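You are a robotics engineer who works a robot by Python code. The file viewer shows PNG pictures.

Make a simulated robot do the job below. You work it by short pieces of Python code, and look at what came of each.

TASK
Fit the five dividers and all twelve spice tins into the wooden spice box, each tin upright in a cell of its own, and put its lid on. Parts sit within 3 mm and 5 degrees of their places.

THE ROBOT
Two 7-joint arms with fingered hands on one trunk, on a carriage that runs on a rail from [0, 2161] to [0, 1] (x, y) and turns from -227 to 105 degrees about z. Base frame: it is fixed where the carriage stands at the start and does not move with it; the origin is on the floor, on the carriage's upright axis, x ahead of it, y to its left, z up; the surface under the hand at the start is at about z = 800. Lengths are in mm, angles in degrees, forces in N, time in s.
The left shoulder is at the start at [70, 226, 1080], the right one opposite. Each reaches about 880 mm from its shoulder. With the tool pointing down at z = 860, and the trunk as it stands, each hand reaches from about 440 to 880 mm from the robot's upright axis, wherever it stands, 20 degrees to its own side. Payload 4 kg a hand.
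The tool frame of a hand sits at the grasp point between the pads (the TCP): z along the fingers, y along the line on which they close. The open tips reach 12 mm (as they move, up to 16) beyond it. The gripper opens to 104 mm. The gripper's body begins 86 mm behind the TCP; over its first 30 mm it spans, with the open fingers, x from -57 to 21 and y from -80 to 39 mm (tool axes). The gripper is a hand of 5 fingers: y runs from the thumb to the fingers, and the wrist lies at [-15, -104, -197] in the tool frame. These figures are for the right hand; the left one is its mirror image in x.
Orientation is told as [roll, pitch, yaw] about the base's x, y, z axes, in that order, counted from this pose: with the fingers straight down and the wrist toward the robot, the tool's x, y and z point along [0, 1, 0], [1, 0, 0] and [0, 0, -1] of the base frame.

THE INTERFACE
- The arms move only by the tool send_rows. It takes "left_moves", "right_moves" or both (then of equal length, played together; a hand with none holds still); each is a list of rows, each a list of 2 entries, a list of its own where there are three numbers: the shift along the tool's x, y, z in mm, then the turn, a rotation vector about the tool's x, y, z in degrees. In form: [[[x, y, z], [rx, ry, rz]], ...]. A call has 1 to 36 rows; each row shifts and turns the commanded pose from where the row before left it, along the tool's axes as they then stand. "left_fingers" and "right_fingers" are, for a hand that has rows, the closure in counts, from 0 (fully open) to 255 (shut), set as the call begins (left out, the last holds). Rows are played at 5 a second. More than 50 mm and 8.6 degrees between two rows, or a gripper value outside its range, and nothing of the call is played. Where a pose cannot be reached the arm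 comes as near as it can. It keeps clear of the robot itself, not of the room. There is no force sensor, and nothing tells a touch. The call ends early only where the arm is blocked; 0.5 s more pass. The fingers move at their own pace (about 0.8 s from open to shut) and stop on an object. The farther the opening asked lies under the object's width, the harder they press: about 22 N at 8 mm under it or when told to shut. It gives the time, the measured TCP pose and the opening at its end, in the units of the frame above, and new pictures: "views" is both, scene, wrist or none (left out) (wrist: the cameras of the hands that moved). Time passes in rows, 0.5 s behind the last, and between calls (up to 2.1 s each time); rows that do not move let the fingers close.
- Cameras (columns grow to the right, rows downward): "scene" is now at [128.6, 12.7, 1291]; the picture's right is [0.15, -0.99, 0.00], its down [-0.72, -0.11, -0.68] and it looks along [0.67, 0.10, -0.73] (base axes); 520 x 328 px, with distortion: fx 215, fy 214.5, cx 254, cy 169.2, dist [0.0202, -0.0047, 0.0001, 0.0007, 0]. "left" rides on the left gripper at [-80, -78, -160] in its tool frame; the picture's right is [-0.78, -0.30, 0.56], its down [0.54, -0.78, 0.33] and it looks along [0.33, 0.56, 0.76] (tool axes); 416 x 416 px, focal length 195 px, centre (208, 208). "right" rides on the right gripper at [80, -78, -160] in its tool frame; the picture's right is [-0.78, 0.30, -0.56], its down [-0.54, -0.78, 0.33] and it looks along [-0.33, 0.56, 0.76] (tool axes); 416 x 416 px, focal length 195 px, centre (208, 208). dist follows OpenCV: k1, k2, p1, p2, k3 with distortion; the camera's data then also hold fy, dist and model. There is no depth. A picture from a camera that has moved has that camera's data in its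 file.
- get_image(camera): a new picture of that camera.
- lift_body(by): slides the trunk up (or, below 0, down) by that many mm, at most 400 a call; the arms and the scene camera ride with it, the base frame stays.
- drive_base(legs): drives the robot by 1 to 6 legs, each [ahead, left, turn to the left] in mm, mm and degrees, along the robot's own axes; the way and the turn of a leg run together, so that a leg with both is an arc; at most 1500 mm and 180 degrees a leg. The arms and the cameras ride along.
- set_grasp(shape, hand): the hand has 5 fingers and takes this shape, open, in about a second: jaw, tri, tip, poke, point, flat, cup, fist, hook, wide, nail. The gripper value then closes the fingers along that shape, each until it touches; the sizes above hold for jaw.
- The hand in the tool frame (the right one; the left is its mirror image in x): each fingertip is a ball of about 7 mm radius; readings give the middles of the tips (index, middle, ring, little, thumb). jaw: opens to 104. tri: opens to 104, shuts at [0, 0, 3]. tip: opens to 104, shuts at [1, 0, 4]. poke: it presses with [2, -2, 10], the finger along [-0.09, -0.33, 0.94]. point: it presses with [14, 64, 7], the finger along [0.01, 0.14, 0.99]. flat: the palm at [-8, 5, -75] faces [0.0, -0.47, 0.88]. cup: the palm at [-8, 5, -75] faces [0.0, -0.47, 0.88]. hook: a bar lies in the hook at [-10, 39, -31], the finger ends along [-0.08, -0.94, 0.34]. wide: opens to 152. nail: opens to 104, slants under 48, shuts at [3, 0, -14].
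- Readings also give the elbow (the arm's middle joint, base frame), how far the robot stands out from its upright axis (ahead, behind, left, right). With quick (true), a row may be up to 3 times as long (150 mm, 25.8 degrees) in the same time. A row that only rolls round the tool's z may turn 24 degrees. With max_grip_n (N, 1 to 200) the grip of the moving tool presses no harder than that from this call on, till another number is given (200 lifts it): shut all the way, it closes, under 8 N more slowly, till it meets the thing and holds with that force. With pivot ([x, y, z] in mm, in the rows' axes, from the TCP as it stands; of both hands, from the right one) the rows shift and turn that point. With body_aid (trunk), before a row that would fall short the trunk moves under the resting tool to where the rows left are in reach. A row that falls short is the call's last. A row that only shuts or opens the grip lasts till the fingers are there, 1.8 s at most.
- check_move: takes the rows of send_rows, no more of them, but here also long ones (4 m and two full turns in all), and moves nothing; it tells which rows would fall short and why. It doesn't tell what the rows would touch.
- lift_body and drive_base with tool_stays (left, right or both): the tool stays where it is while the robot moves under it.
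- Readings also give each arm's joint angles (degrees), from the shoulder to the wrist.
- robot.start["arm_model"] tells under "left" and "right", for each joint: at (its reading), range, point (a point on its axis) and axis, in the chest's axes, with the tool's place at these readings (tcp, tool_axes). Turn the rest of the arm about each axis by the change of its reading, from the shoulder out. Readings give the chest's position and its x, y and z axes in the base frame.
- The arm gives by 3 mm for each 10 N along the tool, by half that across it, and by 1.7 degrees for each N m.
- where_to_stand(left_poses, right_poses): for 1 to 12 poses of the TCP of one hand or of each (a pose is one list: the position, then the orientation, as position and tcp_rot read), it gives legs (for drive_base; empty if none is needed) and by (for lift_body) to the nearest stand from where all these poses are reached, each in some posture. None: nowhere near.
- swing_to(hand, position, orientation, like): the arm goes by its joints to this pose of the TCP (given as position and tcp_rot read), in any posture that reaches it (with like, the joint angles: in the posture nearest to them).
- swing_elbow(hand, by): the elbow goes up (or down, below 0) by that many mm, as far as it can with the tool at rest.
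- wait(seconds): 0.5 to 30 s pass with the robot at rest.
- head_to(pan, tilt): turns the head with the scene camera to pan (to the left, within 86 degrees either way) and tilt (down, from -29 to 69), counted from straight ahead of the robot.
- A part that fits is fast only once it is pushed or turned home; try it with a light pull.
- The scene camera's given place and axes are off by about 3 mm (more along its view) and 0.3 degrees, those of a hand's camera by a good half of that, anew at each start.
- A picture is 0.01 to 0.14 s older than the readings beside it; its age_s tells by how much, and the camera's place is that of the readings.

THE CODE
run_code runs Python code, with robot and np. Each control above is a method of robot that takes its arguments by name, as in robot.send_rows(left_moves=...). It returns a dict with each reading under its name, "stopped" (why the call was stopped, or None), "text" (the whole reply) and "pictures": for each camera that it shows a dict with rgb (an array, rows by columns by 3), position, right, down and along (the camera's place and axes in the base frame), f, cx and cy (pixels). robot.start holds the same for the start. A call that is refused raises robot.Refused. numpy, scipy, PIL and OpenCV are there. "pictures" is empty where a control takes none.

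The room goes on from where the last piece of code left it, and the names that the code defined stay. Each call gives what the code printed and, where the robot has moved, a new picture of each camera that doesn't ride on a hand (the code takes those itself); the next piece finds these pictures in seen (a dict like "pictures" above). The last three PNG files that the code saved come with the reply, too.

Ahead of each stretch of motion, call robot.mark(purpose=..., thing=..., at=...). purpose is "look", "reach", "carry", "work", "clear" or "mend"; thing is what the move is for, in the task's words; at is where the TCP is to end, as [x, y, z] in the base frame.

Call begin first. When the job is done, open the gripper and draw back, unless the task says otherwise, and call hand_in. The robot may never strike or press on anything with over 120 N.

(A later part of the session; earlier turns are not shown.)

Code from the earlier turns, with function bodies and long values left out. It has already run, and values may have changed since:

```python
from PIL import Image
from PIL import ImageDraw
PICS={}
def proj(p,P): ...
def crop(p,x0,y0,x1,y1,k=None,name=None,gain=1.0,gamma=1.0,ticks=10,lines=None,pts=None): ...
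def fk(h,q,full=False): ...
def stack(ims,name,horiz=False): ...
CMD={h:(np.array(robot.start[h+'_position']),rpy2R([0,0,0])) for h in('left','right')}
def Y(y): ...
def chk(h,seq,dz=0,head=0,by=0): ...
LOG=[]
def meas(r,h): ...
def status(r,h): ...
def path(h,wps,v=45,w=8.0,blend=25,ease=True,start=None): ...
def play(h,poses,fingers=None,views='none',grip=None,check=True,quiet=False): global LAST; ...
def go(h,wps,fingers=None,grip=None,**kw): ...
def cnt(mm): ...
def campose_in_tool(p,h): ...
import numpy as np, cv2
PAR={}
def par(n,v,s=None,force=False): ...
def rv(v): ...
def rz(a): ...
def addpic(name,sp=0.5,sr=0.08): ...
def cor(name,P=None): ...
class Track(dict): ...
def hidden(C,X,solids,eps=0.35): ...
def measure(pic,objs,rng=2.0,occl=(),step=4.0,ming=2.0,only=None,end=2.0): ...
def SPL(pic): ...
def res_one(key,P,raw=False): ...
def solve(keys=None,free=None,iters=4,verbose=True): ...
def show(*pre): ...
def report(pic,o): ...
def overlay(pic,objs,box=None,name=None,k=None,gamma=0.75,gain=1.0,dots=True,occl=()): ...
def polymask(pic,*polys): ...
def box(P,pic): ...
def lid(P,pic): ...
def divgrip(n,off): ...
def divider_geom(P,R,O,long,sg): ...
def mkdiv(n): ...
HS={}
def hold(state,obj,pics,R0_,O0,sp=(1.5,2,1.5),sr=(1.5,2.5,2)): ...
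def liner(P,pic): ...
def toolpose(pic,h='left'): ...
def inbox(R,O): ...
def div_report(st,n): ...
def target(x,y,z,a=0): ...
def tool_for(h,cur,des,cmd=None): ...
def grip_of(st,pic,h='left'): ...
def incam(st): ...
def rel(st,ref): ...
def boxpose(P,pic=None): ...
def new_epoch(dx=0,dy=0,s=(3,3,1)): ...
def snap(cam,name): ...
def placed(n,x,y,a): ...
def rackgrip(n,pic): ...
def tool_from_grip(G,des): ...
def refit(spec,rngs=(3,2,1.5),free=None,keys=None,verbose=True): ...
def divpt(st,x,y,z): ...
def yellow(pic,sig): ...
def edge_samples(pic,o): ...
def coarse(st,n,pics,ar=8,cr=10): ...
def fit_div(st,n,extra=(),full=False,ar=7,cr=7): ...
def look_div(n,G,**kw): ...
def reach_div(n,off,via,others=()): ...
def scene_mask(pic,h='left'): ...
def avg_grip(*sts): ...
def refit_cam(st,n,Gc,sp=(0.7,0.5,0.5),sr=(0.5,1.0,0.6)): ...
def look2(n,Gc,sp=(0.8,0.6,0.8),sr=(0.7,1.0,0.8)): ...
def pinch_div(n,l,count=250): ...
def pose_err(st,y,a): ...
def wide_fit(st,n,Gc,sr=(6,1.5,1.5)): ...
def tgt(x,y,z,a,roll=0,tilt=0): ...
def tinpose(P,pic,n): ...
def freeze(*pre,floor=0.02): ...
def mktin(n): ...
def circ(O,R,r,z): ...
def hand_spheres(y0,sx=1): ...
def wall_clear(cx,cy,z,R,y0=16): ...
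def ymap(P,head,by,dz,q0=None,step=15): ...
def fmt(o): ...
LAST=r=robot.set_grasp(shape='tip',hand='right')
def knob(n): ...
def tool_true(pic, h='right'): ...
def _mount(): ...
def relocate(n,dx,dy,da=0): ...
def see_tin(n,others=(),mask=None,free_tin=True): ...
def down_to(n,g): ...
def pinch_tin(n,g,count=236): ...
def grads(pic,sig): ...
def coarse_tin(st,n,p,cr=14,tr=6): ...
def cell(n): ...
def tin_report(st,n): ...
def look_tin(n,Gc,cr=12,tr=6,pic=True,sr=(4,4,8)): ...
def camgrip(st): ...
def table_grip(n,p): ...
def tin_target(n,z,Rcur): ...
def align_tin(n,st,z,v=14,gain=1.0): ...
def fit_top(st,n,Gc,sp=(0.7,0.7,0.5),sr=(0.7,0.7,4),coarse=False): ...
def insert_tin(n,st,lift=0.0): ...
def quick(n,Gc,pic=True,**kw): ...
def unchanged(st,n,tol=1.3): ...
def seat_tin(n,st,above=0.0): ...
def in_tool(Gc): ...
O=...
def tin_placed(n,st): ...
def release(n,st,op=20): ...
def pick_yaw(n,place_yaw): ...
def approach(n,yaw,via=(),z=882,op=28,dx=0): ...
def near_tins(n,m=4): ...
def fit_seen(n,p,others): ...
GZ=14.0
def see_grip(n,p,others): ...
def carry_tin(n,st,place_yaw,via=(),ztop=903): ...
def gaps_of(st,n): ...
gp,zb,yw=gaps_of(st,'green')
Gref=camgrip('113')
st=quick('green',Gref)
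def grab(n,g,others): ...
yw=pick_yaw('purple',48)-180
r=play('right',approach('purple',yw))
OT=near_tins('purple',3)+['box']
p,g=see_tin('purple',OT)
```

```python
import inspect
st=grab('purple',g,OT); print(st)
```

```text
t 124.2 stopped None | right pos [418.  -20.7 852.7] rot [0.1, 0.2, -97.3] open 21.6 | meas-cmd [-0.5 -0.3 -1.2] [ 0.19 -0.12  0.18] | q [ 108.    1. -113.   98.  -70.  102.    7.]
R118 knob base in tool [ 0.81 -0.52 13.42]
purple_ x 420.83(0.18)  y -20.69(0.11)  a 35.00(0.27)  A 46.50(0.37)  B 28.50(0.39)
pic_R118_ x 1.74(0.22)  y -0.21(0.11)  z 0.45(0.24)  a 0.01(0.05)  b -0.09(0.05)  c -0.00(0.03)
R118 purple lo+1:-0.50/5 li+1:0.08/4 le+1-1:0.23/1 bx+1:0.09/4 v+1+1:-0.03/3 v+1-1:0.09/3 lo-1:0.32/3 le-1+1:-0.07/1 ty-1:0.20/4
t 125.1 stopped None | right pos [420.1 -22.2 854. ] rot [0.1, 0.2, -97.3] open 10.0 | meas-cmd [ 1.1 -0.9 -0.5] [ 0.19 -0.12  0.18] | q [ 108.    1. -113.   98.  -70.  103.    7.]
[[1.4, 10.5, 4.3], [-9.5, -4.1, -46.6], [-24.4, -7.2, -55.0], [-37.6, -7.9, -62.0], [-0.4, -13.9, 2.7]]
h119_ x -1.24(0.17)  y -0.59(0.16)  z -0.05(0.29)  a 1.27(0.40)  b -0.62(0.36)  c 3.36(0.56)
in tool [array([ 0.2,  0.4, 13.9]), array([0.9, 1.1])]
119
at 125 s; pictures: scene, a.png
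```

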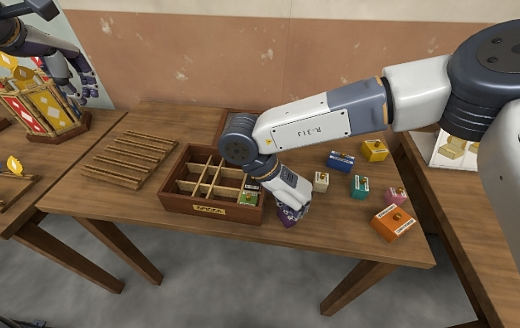

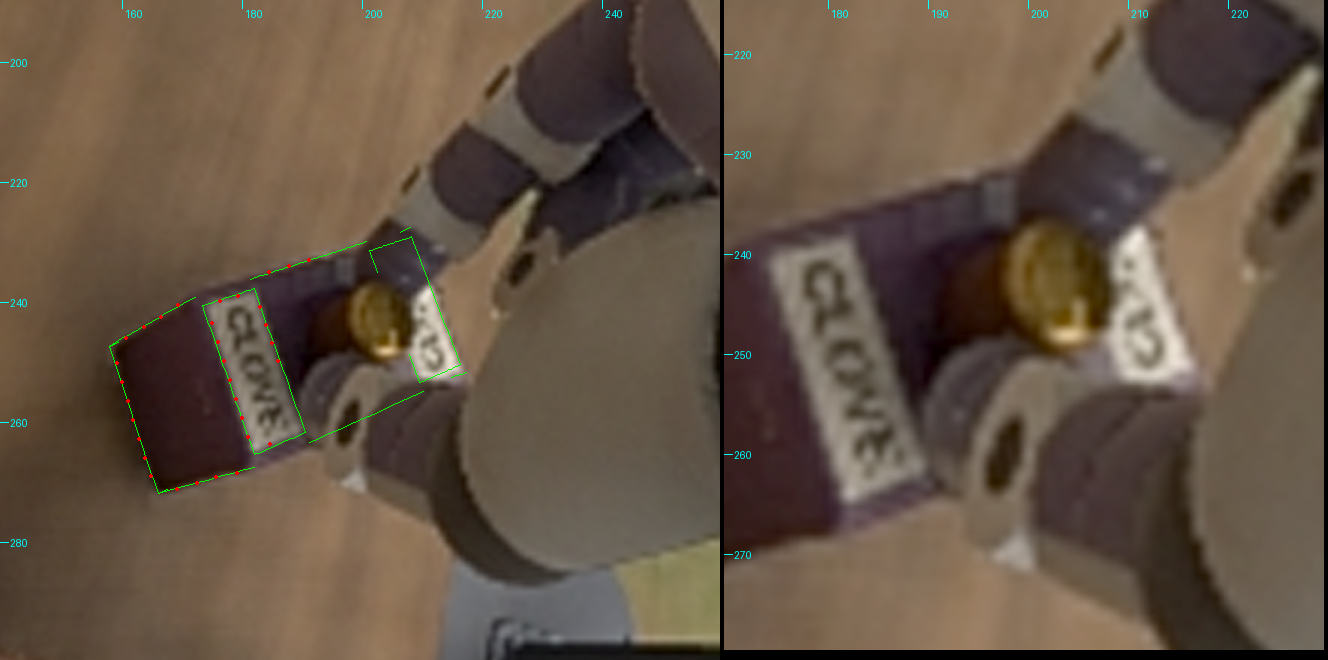

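```python
Gc=camgrip(st); r=carry_tin('purple',st,48)
st,res=look_tin('purple',Gc); Gref=camgrip(st)
```

```text
place pose [432.9 201.4 918.1] [ 0.   0.  42.6]
t 130.5 stopped None | right pos [436.7 201.8 921.4] rot [-0.1, -0.3, 42.6] open 9.7 | meas-cmd [3.8 0.4 3.3] [ 0.13 -0.29 -0.03] | q [ 104.   -1.  -96.  100. -112.   64. -113.]
coarse [44.7 -6.  -6.  -4.   1.5 -1.5]
h120_ x 1.21(0.37)  y -3.01(0.22)  z 0.42(0.77)  a -6.34(0.60)  b -15.40(0.42)  c -0.76(0.73)
pic_R120_ x -1.94(0.19)  y -0.27(0.33)  z 1.70(0.18)  a 0.06(0.06)  b 0.01(0.05)  c -0.06(0.03)
R120 purple lo+1:-0.11/7 li+1:0.33/4 le+1-1:0.36/1 bx+1:-0.11/8 v+1+1:0.19/7 v+1-1:-0.74/7 ty-1:0.04/3
120 purple top off [1.000e-01 3.600e+00 9.086e+02] bottom off [-10.4   7.3 870.9] up [15.4 -5.4] yaw -0.4 gaps near/far/right/left [-8.  12.8  9.1 -5.5]
at 130 s; pictures: scene, t0.png
```

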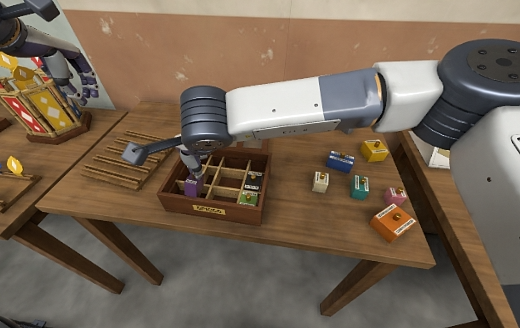

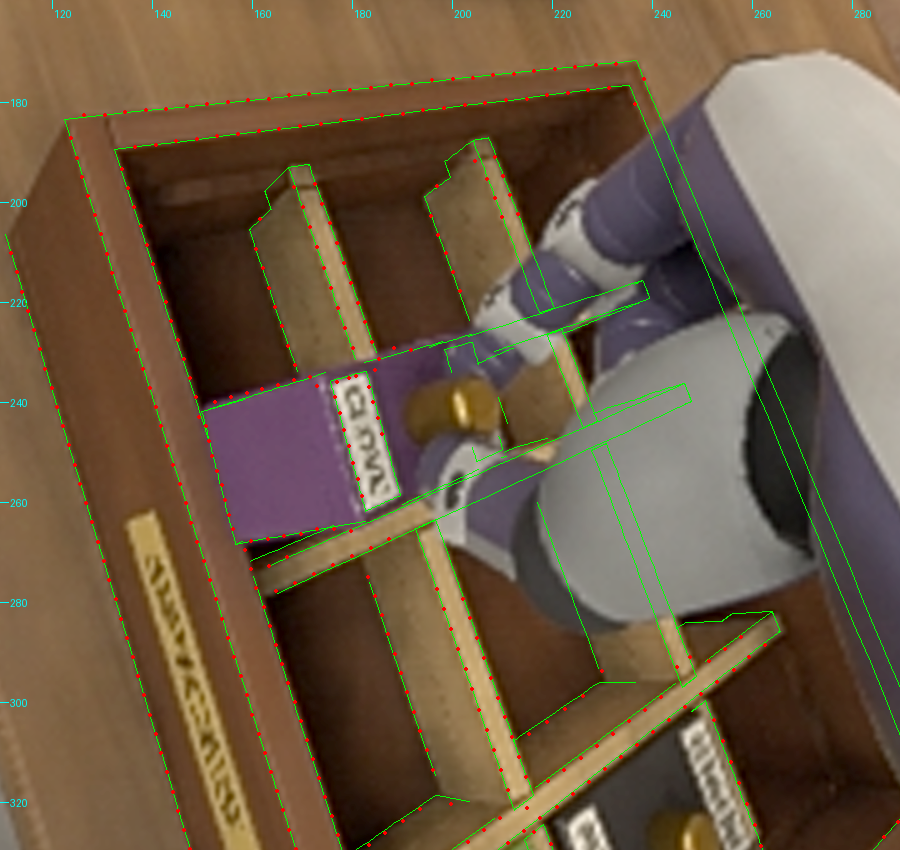

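```python
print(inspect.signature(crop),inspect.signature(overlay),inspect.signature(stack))
snap('left','L120'); snap('scene','S120')
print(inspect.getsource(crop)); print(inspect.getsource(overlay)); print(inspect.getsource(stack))
R,O=HS['120'](PAR)
for p in ['L120','S120']: print(p,proj(cor(p),O[None]))
print([ (l[0],l[1][0].round(1),l[2]['time'] if 'time' in l[2] else None) for l in LOG[-3:]])
print(LAST['text'])
```

```text
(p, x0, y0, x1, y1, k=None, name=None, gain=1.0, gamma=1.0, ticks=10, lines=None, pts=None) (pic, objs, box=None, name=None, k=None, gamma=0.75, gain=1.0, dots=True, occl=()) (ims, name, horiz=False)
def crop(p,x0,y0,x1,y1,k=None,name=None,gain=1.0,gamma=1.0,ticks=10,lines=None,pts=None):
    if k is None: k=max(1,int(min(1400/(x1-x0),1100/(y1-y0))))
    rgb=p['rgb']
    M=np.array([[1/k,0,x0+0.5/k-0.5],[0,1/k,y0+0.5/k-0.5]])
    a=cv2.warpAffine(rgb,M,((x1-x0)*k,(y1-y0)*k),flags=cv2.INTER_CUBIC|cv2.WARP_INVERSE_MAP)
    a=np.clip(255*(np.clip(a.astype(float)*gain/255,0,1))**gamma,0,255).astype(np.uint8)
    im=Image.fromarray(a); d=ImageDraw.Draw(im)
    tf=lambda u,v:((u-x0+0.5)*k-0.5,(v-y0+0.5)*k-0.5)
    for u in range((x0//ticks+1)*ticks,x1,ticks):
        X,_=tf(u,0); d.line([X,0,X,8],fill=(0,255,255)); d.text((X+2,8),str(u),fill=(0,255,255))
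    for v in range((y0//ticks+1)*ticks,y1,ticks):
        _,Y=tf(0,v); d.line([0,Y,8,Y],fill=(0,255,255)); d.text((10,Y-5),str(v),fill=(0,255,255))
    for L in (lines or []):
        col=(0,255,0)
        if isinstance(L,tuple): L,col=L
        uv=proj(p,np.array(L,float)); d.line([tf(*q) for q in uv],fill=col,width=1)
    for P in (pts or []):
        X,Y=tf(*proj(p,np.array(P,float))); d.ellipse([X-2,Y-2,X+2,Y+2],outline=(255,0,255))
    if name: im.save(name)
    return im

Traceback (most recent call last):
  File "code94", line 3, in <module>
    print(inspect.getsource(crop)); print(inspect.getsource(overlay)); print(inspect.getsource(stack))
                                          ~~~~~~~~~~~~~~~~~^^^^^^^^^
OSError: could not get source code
at 130 s; pictures: none, as the robot has not moved
```

```python
R,O=HS['120'](PAR)
ims=[]
for p in ['L120','S120','R120']:
    u,v=proj(cor(p),O[None])[0]; print(p,u,v)
    u,v=int(u),int(v)
    w=28 if p[0]=='S' else 45
    ims.append(crop(cor(p),u-w,v-w,u+w,v+w,k=int(330/w),gamma=0.8))
stack(ims[:2],'a.png',horiz=True); ims[2].save('b.png')
print(LAST['text'])
```

```text
L120 529.3188433175052 264.95888633836876
S120 194.2378827226309 177.14906636619264
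R120 194.39125071276544 243.26895662396615
t: 130.5
left_position: [499.6, 438.5, 1059.7]
left_tcp_rot: [-0.1, -0.2, 10.2]
left_opening: 16.0
left_shape: tri
left_fingertips: [[-9.5, 14.8, 4.0], [8.4, 14.6, 4.1], [25.2, -7.7, -55.0], [36.5, -7.9, -61.8], [-0.4, -14.7, 2.7]]
left_joint angles: [146.9, 79.9, -121.6, 107.4, 84.4, -80.5, 35.8]
left_elbow: [118.0, 558.7, 1138.9]
right_position: [436.7, 201.8, 921.4]
right_tcp_rot: [-0.1, -0.3, 42.6]
right_opening: 9.7
right_shape: tip
right_fingertips: [[1.1, 11.7, 3.7], [-8.0, -2.0, -59.2], [-25.9, -4.6, -65.7], [-36.9, -6.1, -71.0], [-1.6, -10.1, 1.8]]
right_joint angles: [103.7, -1.3, -95.5, 99.6, -111.6, 64.1, -112.9]
right_elbow: [400.7, -196.9, 1158.4]
right joints allow a turn about the tool's z of: [60.0, -40.0]
trunk travel left (down, up): [-575.0, 365.0]
robot x, y, heading: [-1.4, 4.2, 0.1]
stands out: [552.0, 228.0, 2380.0, 282.0]
chest position: [0.0, 1.5, 1080.2]
chest axes: [[1.0, -0.0001, -0.0001], [0.0001, 1.0, 0.0003], [0.0001, -0.0003, 1.0]]
head pan, tilt: [8.7, 47.1]
at 130 s; pictures: a.png, b.png
```

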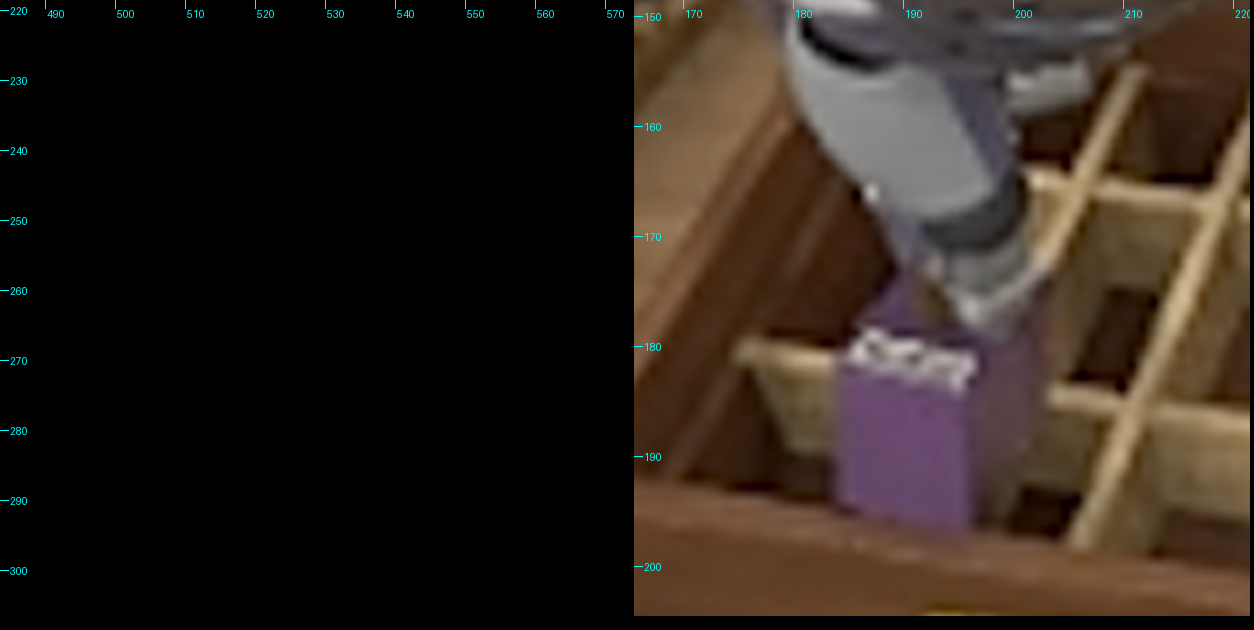

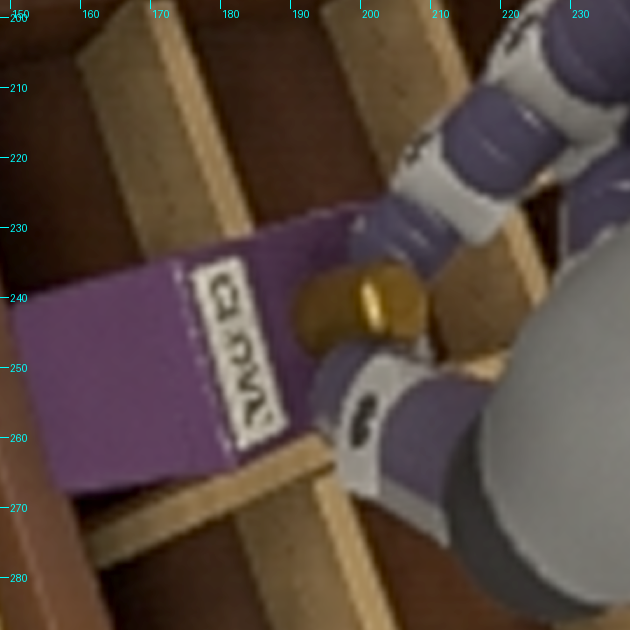

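```python
Pc,Rc=CMD['right']
robot.mark(purpose='mend',thing='purple spice tin',at=[float(Pc[0]+2),float(Pc[1]),float(Pc[2]+10)])
r=go('right',[(Pc+[2,0,10],Rc)],v=5); print(r['right_fingertips'])
st,res=look_tin('purple',Gref,cr=16,tr=6)
```

```text
t 131.8 stopped None | right pos [434.5 200.2 927.5] rot [-0.2, 0.0, 42.6] open 0.1 | meas-cmd [-0.4 -1.2 -0.6] [-0.15 -0.14 -0.03] | q [ 104.   -1.  -95.  100. -110.   64. -113.]
[[1.7, 5.4, 3.8], [-8.9, -2.2, -47.0], [-25.2, -6.7, -56.3], [-36.5, -7.9, -62.6], [-0.7, -5.9, 3.1]]
coarse [46.6  6.  -6.   0.   1.5 -1.5]
h121_ x -0.96(0.58)  y 0.60(0.21)  z 0.21(0.65)  a 7.40(0.57)  b -5.73(0.58)  c -2.83(0.73)
pic_R121_ x -0.91(0.20)  y -1.06(0.32)  z 0.09(0.19)  a 0.01(0.06)  b 0.08(0.05)  c -0.05(0.03)
R121 purple lo+1:0.42/5 li+1:-0.15/3 le+1-1:0.04/1 bx+1:0.02/8 v+1+1:-0.08/9 v+1-1:-0.11/8 ty-1:-0.34/2
121 purple top off [4.000e-01 2.100e+00 9.149e+02] bottom off [-1.410e+01  8.000e-01  8.784e+02] up [21.2  1.9] yaw -3.3 gaps near/far/right/left [-11.   17.2   1.5  -0.1]
at 132 s; pictures: scene, t1.png
```

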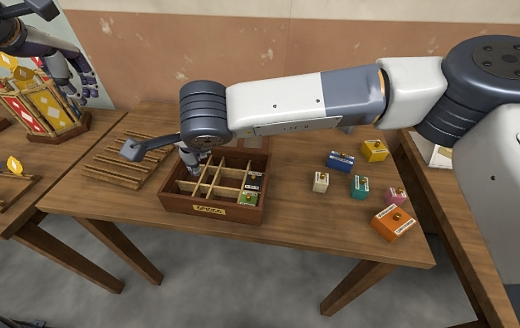

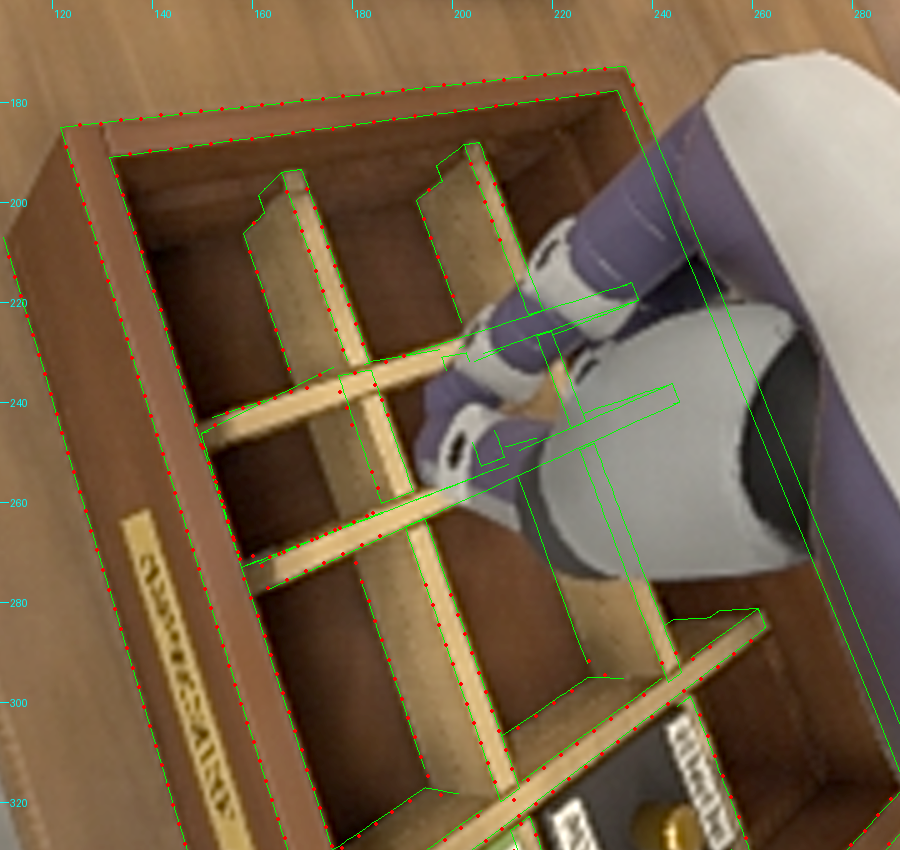

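```python
snap('scene','S121'); snap('left','L121')
crop(PICS['S121'],0,0,520,328,k=3,name='a.png',gamma=0.8,ticks=40)
crop(PICS['R121'],0,0,416,416,k=3,name='b.png',gamma=0.8,ticks=40)
crop(PICS['L121'],0,0,416,416,k=3,name='c.png',gamma=0.8,ticks=40)
```

```text
at 133 s; pictures: a.png, b.png, c.png
```

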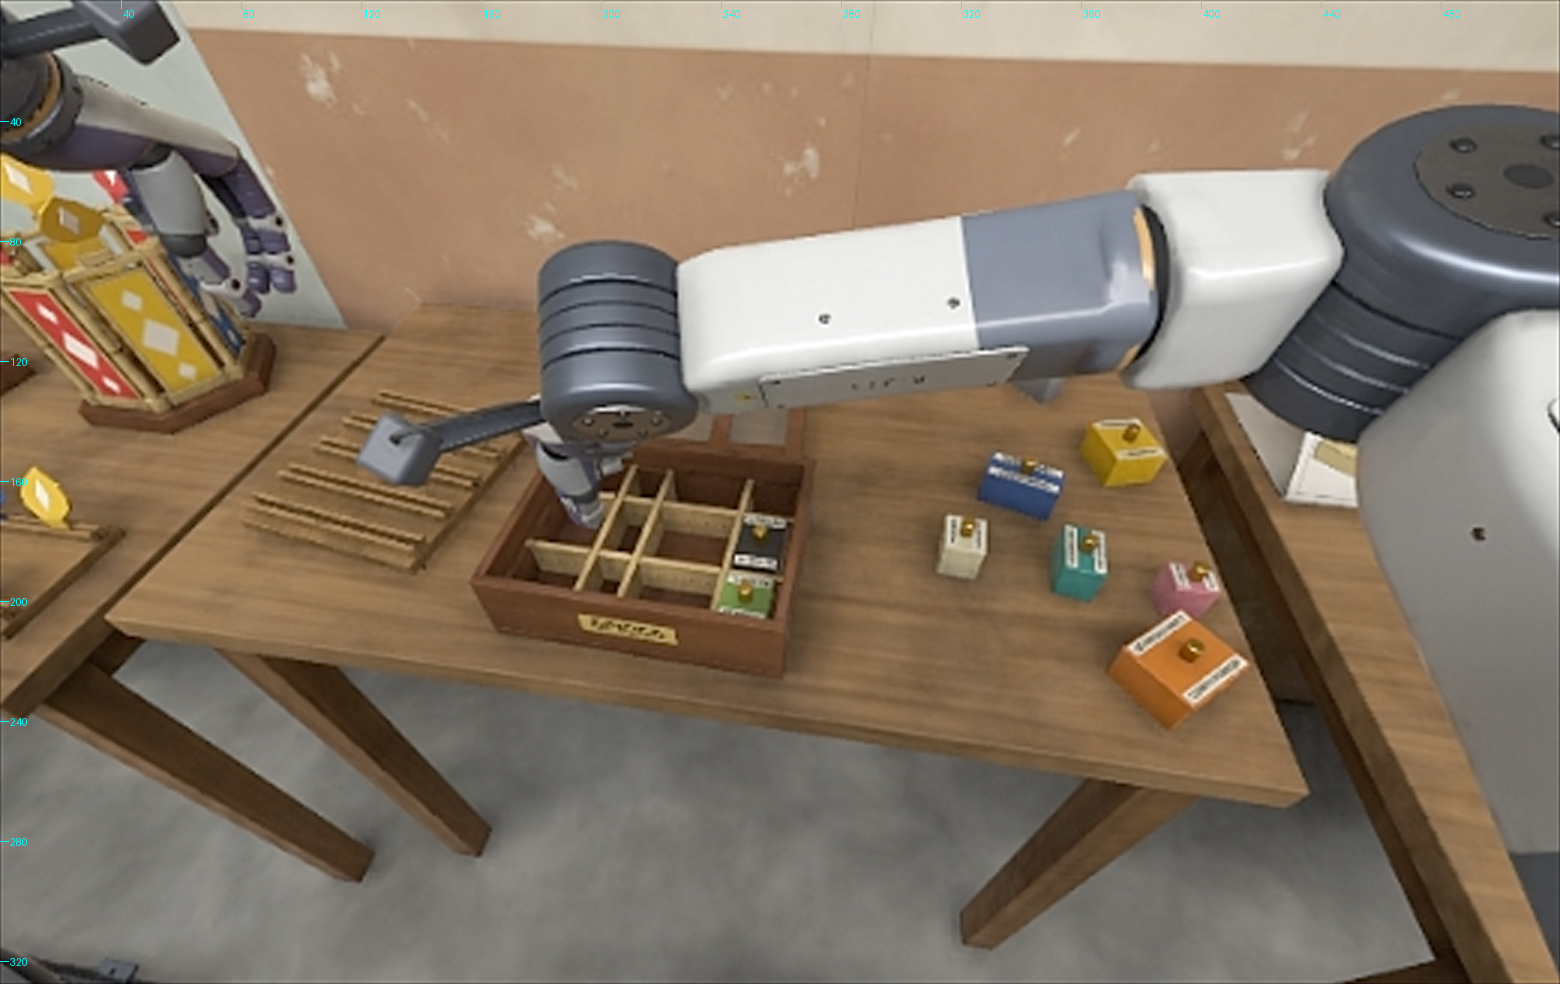

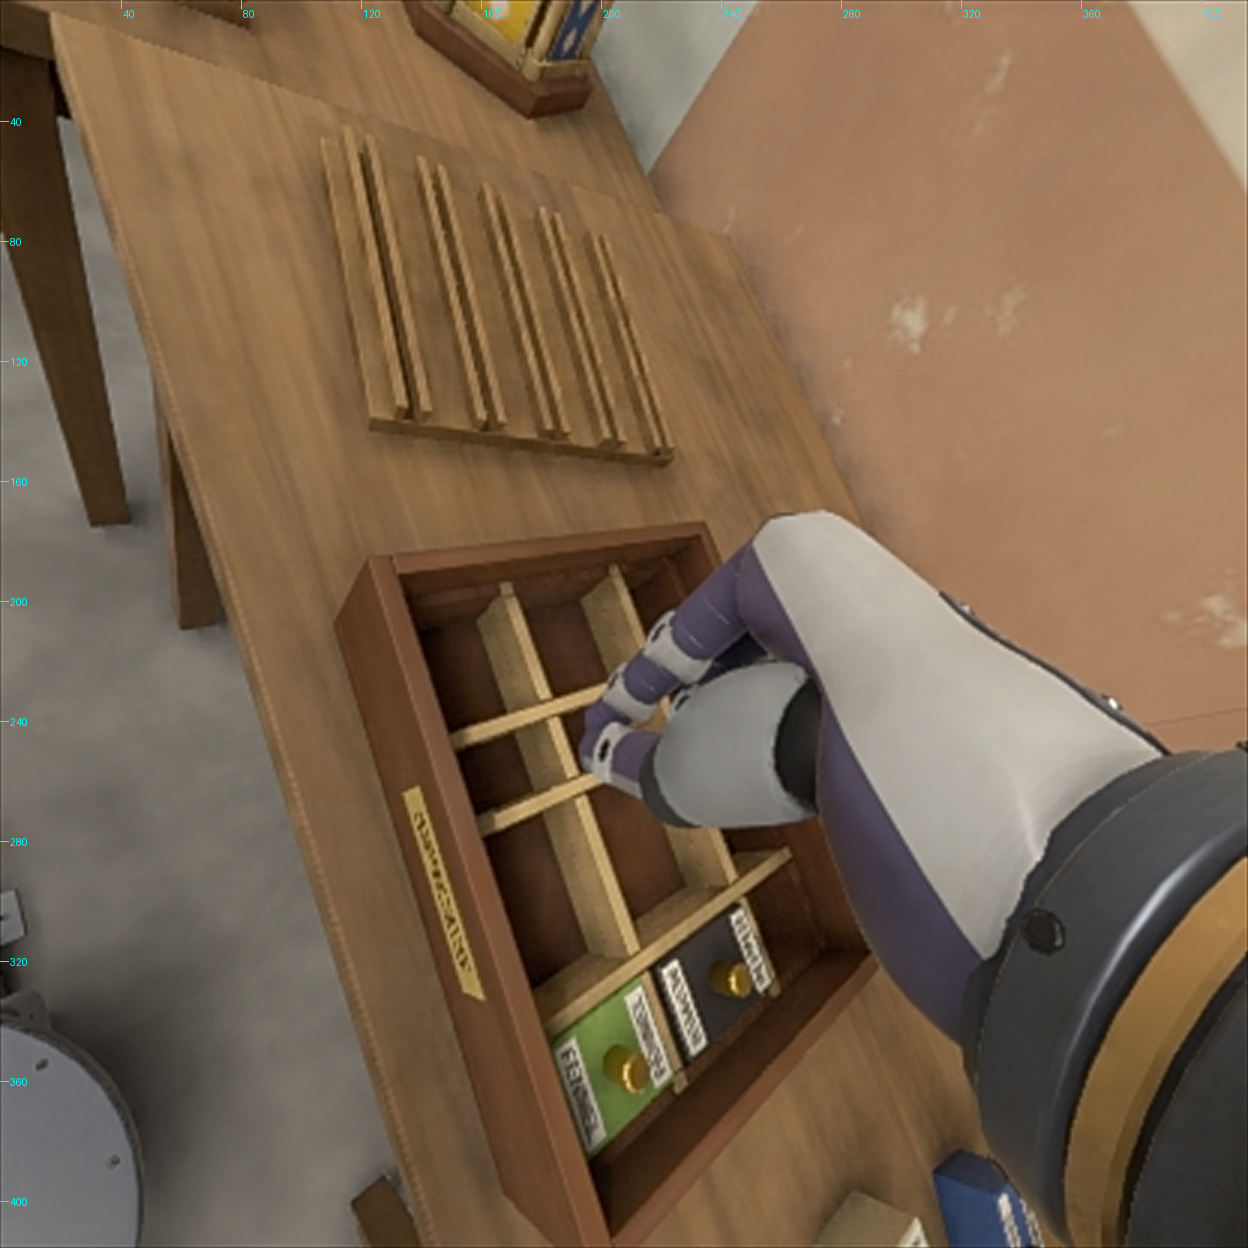

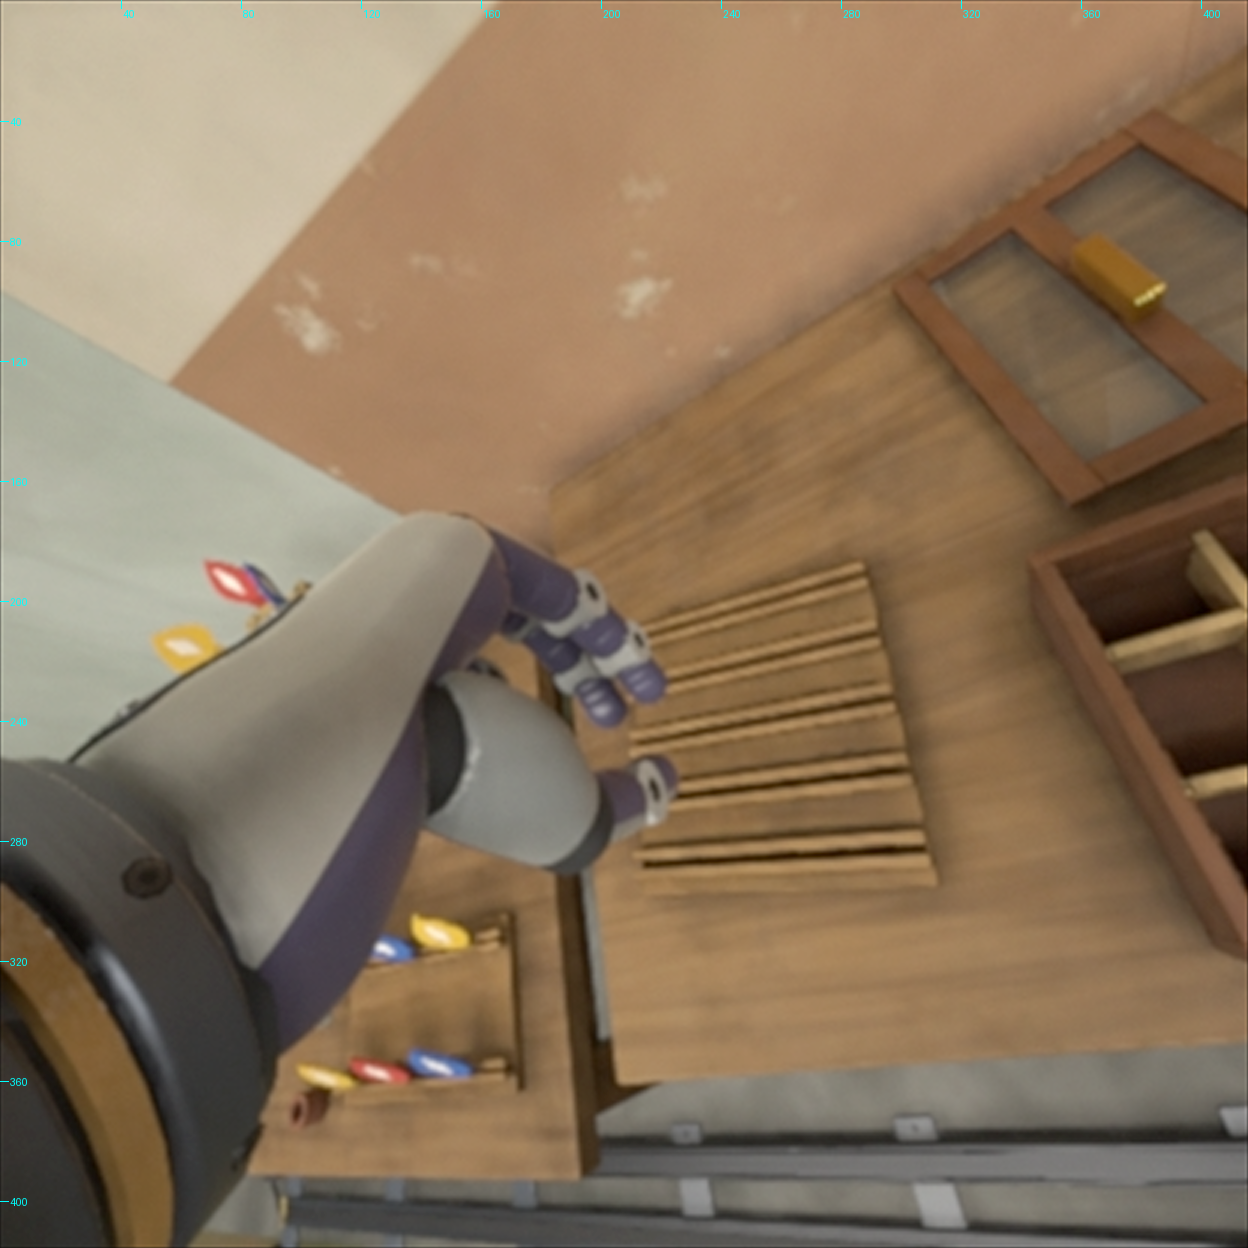

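```python
robot.mark(purpose='mend',thing='purple spice tin',at=[float(x) for x in CMD['right'][0]])
r=robot.head_to(pan=8.7,tilt=69)
snap('scene','S122')
crop(PICS['S122'],0,0,520,328,k=3,name='a.png',gamma=0.8,ticks=40)
```

```text
at 134 s; pictures: scene, a.png
```

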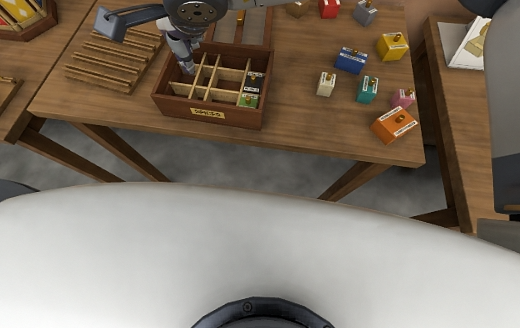

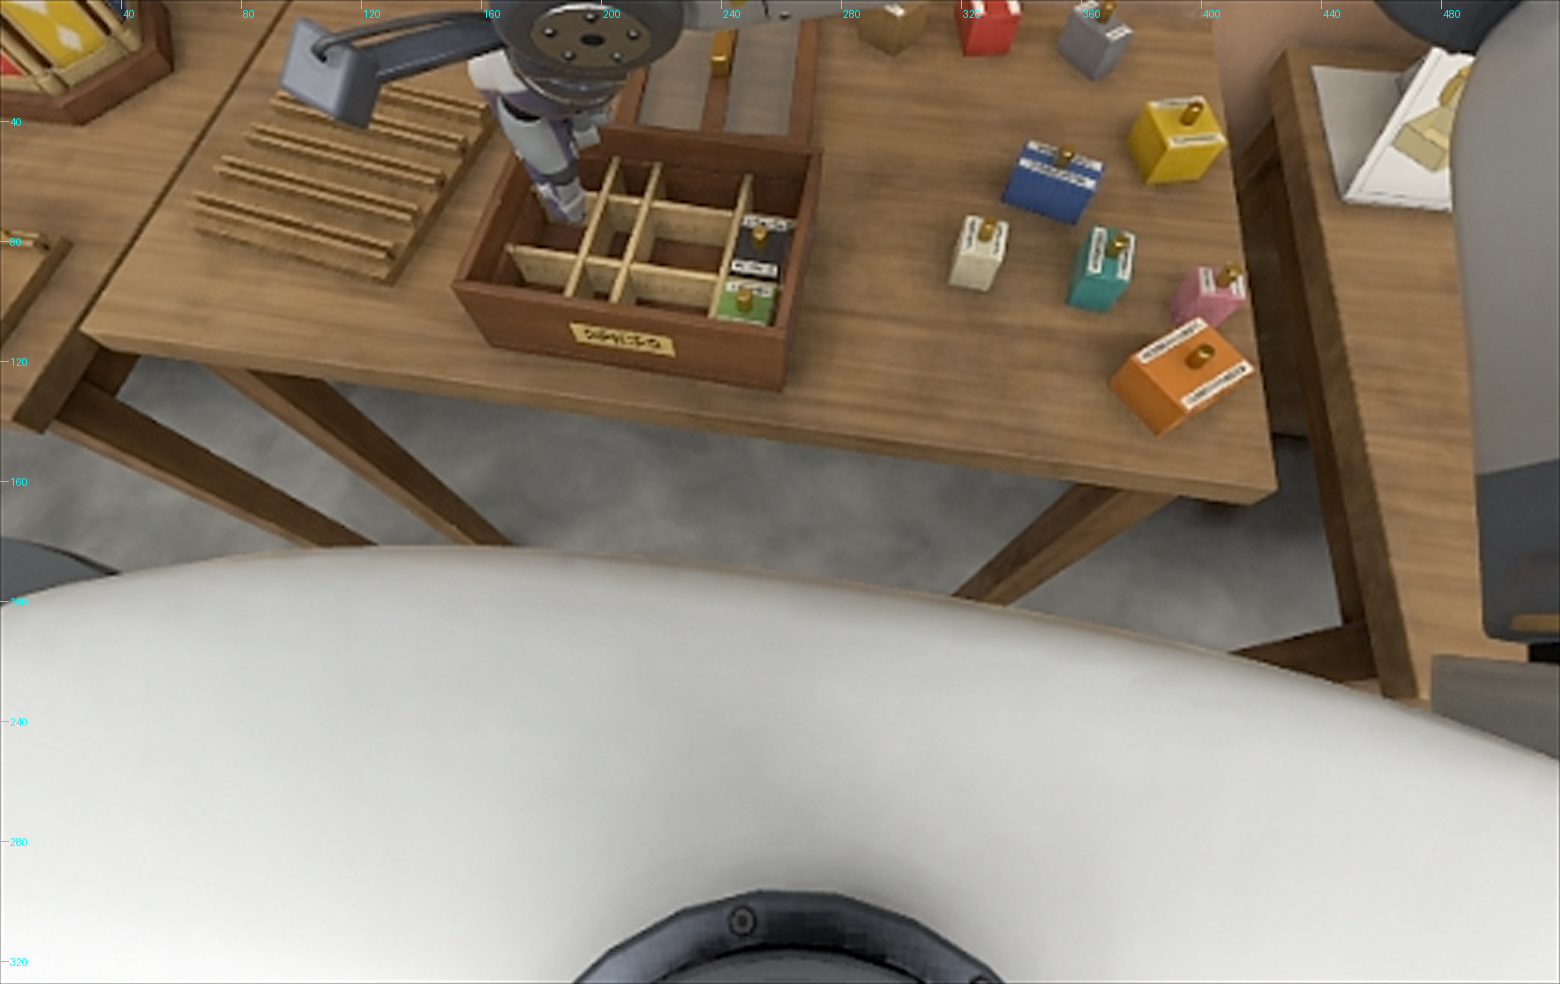

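```python
snap('right','R122'); snap('left','L122')
def floor_img(p,x0,x1,y0,y1,z=0,s=2.5):
    xs=np.arange(x1,x0,-s); ys=np.arange(y1,y0,-s)
    X,Yy=np.meshgrid(xs,ys,indexing='ij'); P=np.stack([X,Yy,np.full_like(X,z)],-1).reshape(-1,3)
    uv=proj(p,P); d=(P-p['position'])@np.array(p['along'])
    uv[d<50]=-100
    a=cv2.remap(p['rgb'],uv[:,0].reshape(X.shape).astype(np.float32),uv[:,1].reshape(X.shape).astype(np.float32),cv2.INTER_CUBIC)
    im=Image.fromarray((255*(a/255.)**0.8).astype(np.uint8)); dr=ImageDraw.Draw(im)
    for x in range(int(np.ceil(x0/200))*200,x1,200): dr.line([0,(x1-x)/s,8,(x1-x)/s],fill=(0,255,255)); dr.text((10,(x1-x)/s-5),str(x),fill=(0,255,255))
    for y in range(int(np.ceil(y0/200))*200,y1,200): dr.line([(y1-y)/s,0,(y1-y)/s,8],fill=(0,255,255)); dr.text(((y1-y)/s,10),str(y),fill=(0,255,255))
    return im
stack([floor_img(PICS[p],-600,1000,-800,1400,s=3) for p in ['R122','L122']],'a.png',horiz=True)
crop(PICS['R122'],0,120,150,416,k=4,name='b.png',gamma=0.7,ticks=20)
crop(PICS['L122'],90,330,416,416,k=4,name='c.png',gamma=0.7,ticks=20)
```

```text
at 134 s; pictures: a.png, b.png, c.png
```

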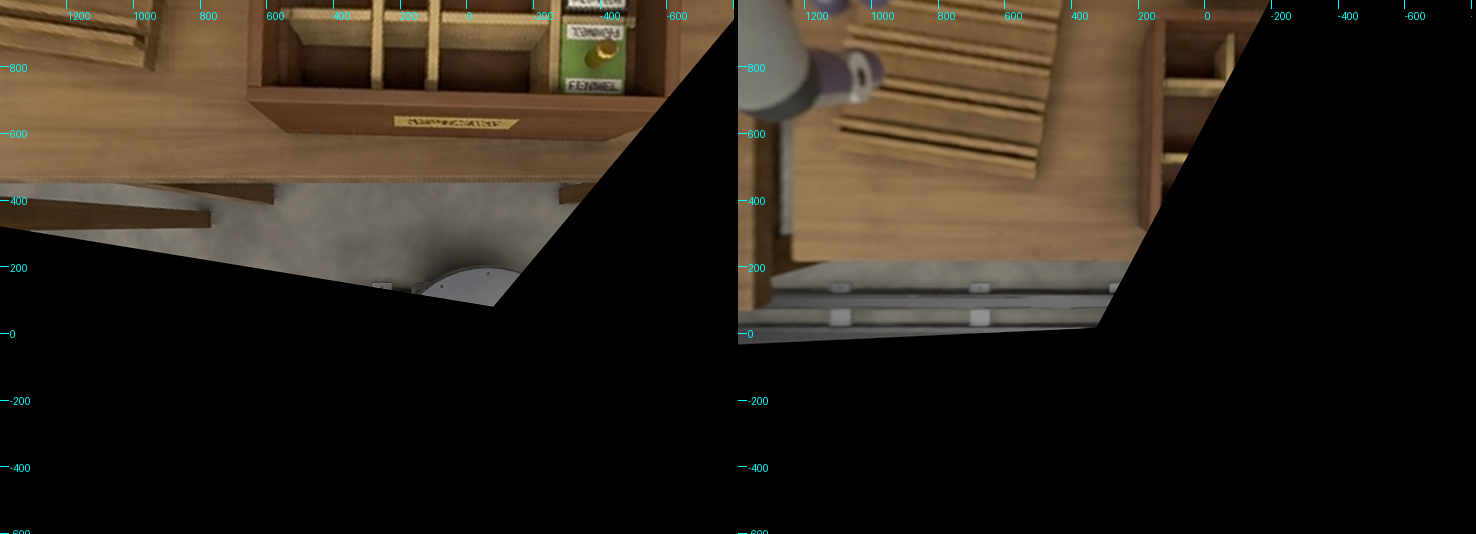

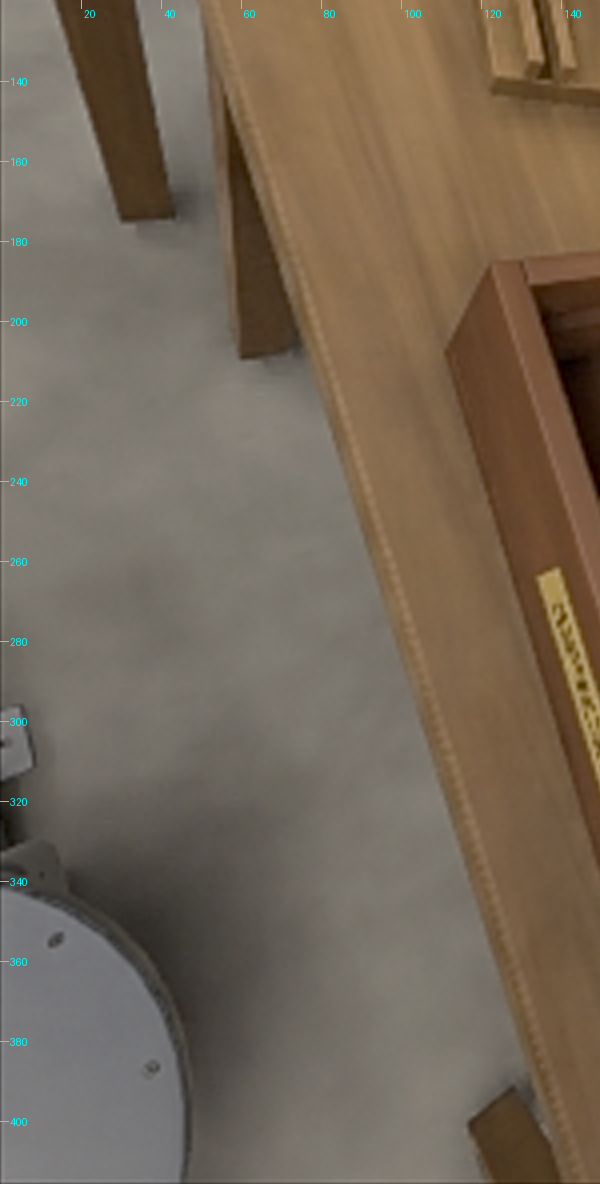

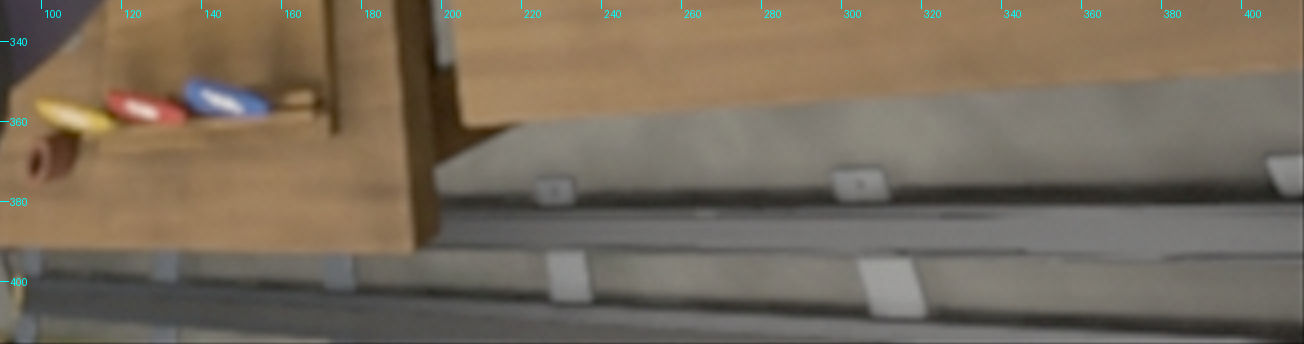

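```python
r=robot.head_to(pan=80,tilt=42)
snap('scene','S123')
crop(PICS['S123'],0,0,520,328,k=3,name='a.png',gamma=0.8,ticks=40)
floor_img(PICS['S123'],-1500,1000,-400,2400,s=3).save('b.png')
```

```text
at 136 s; pictures: scene, a.png, b.png
```

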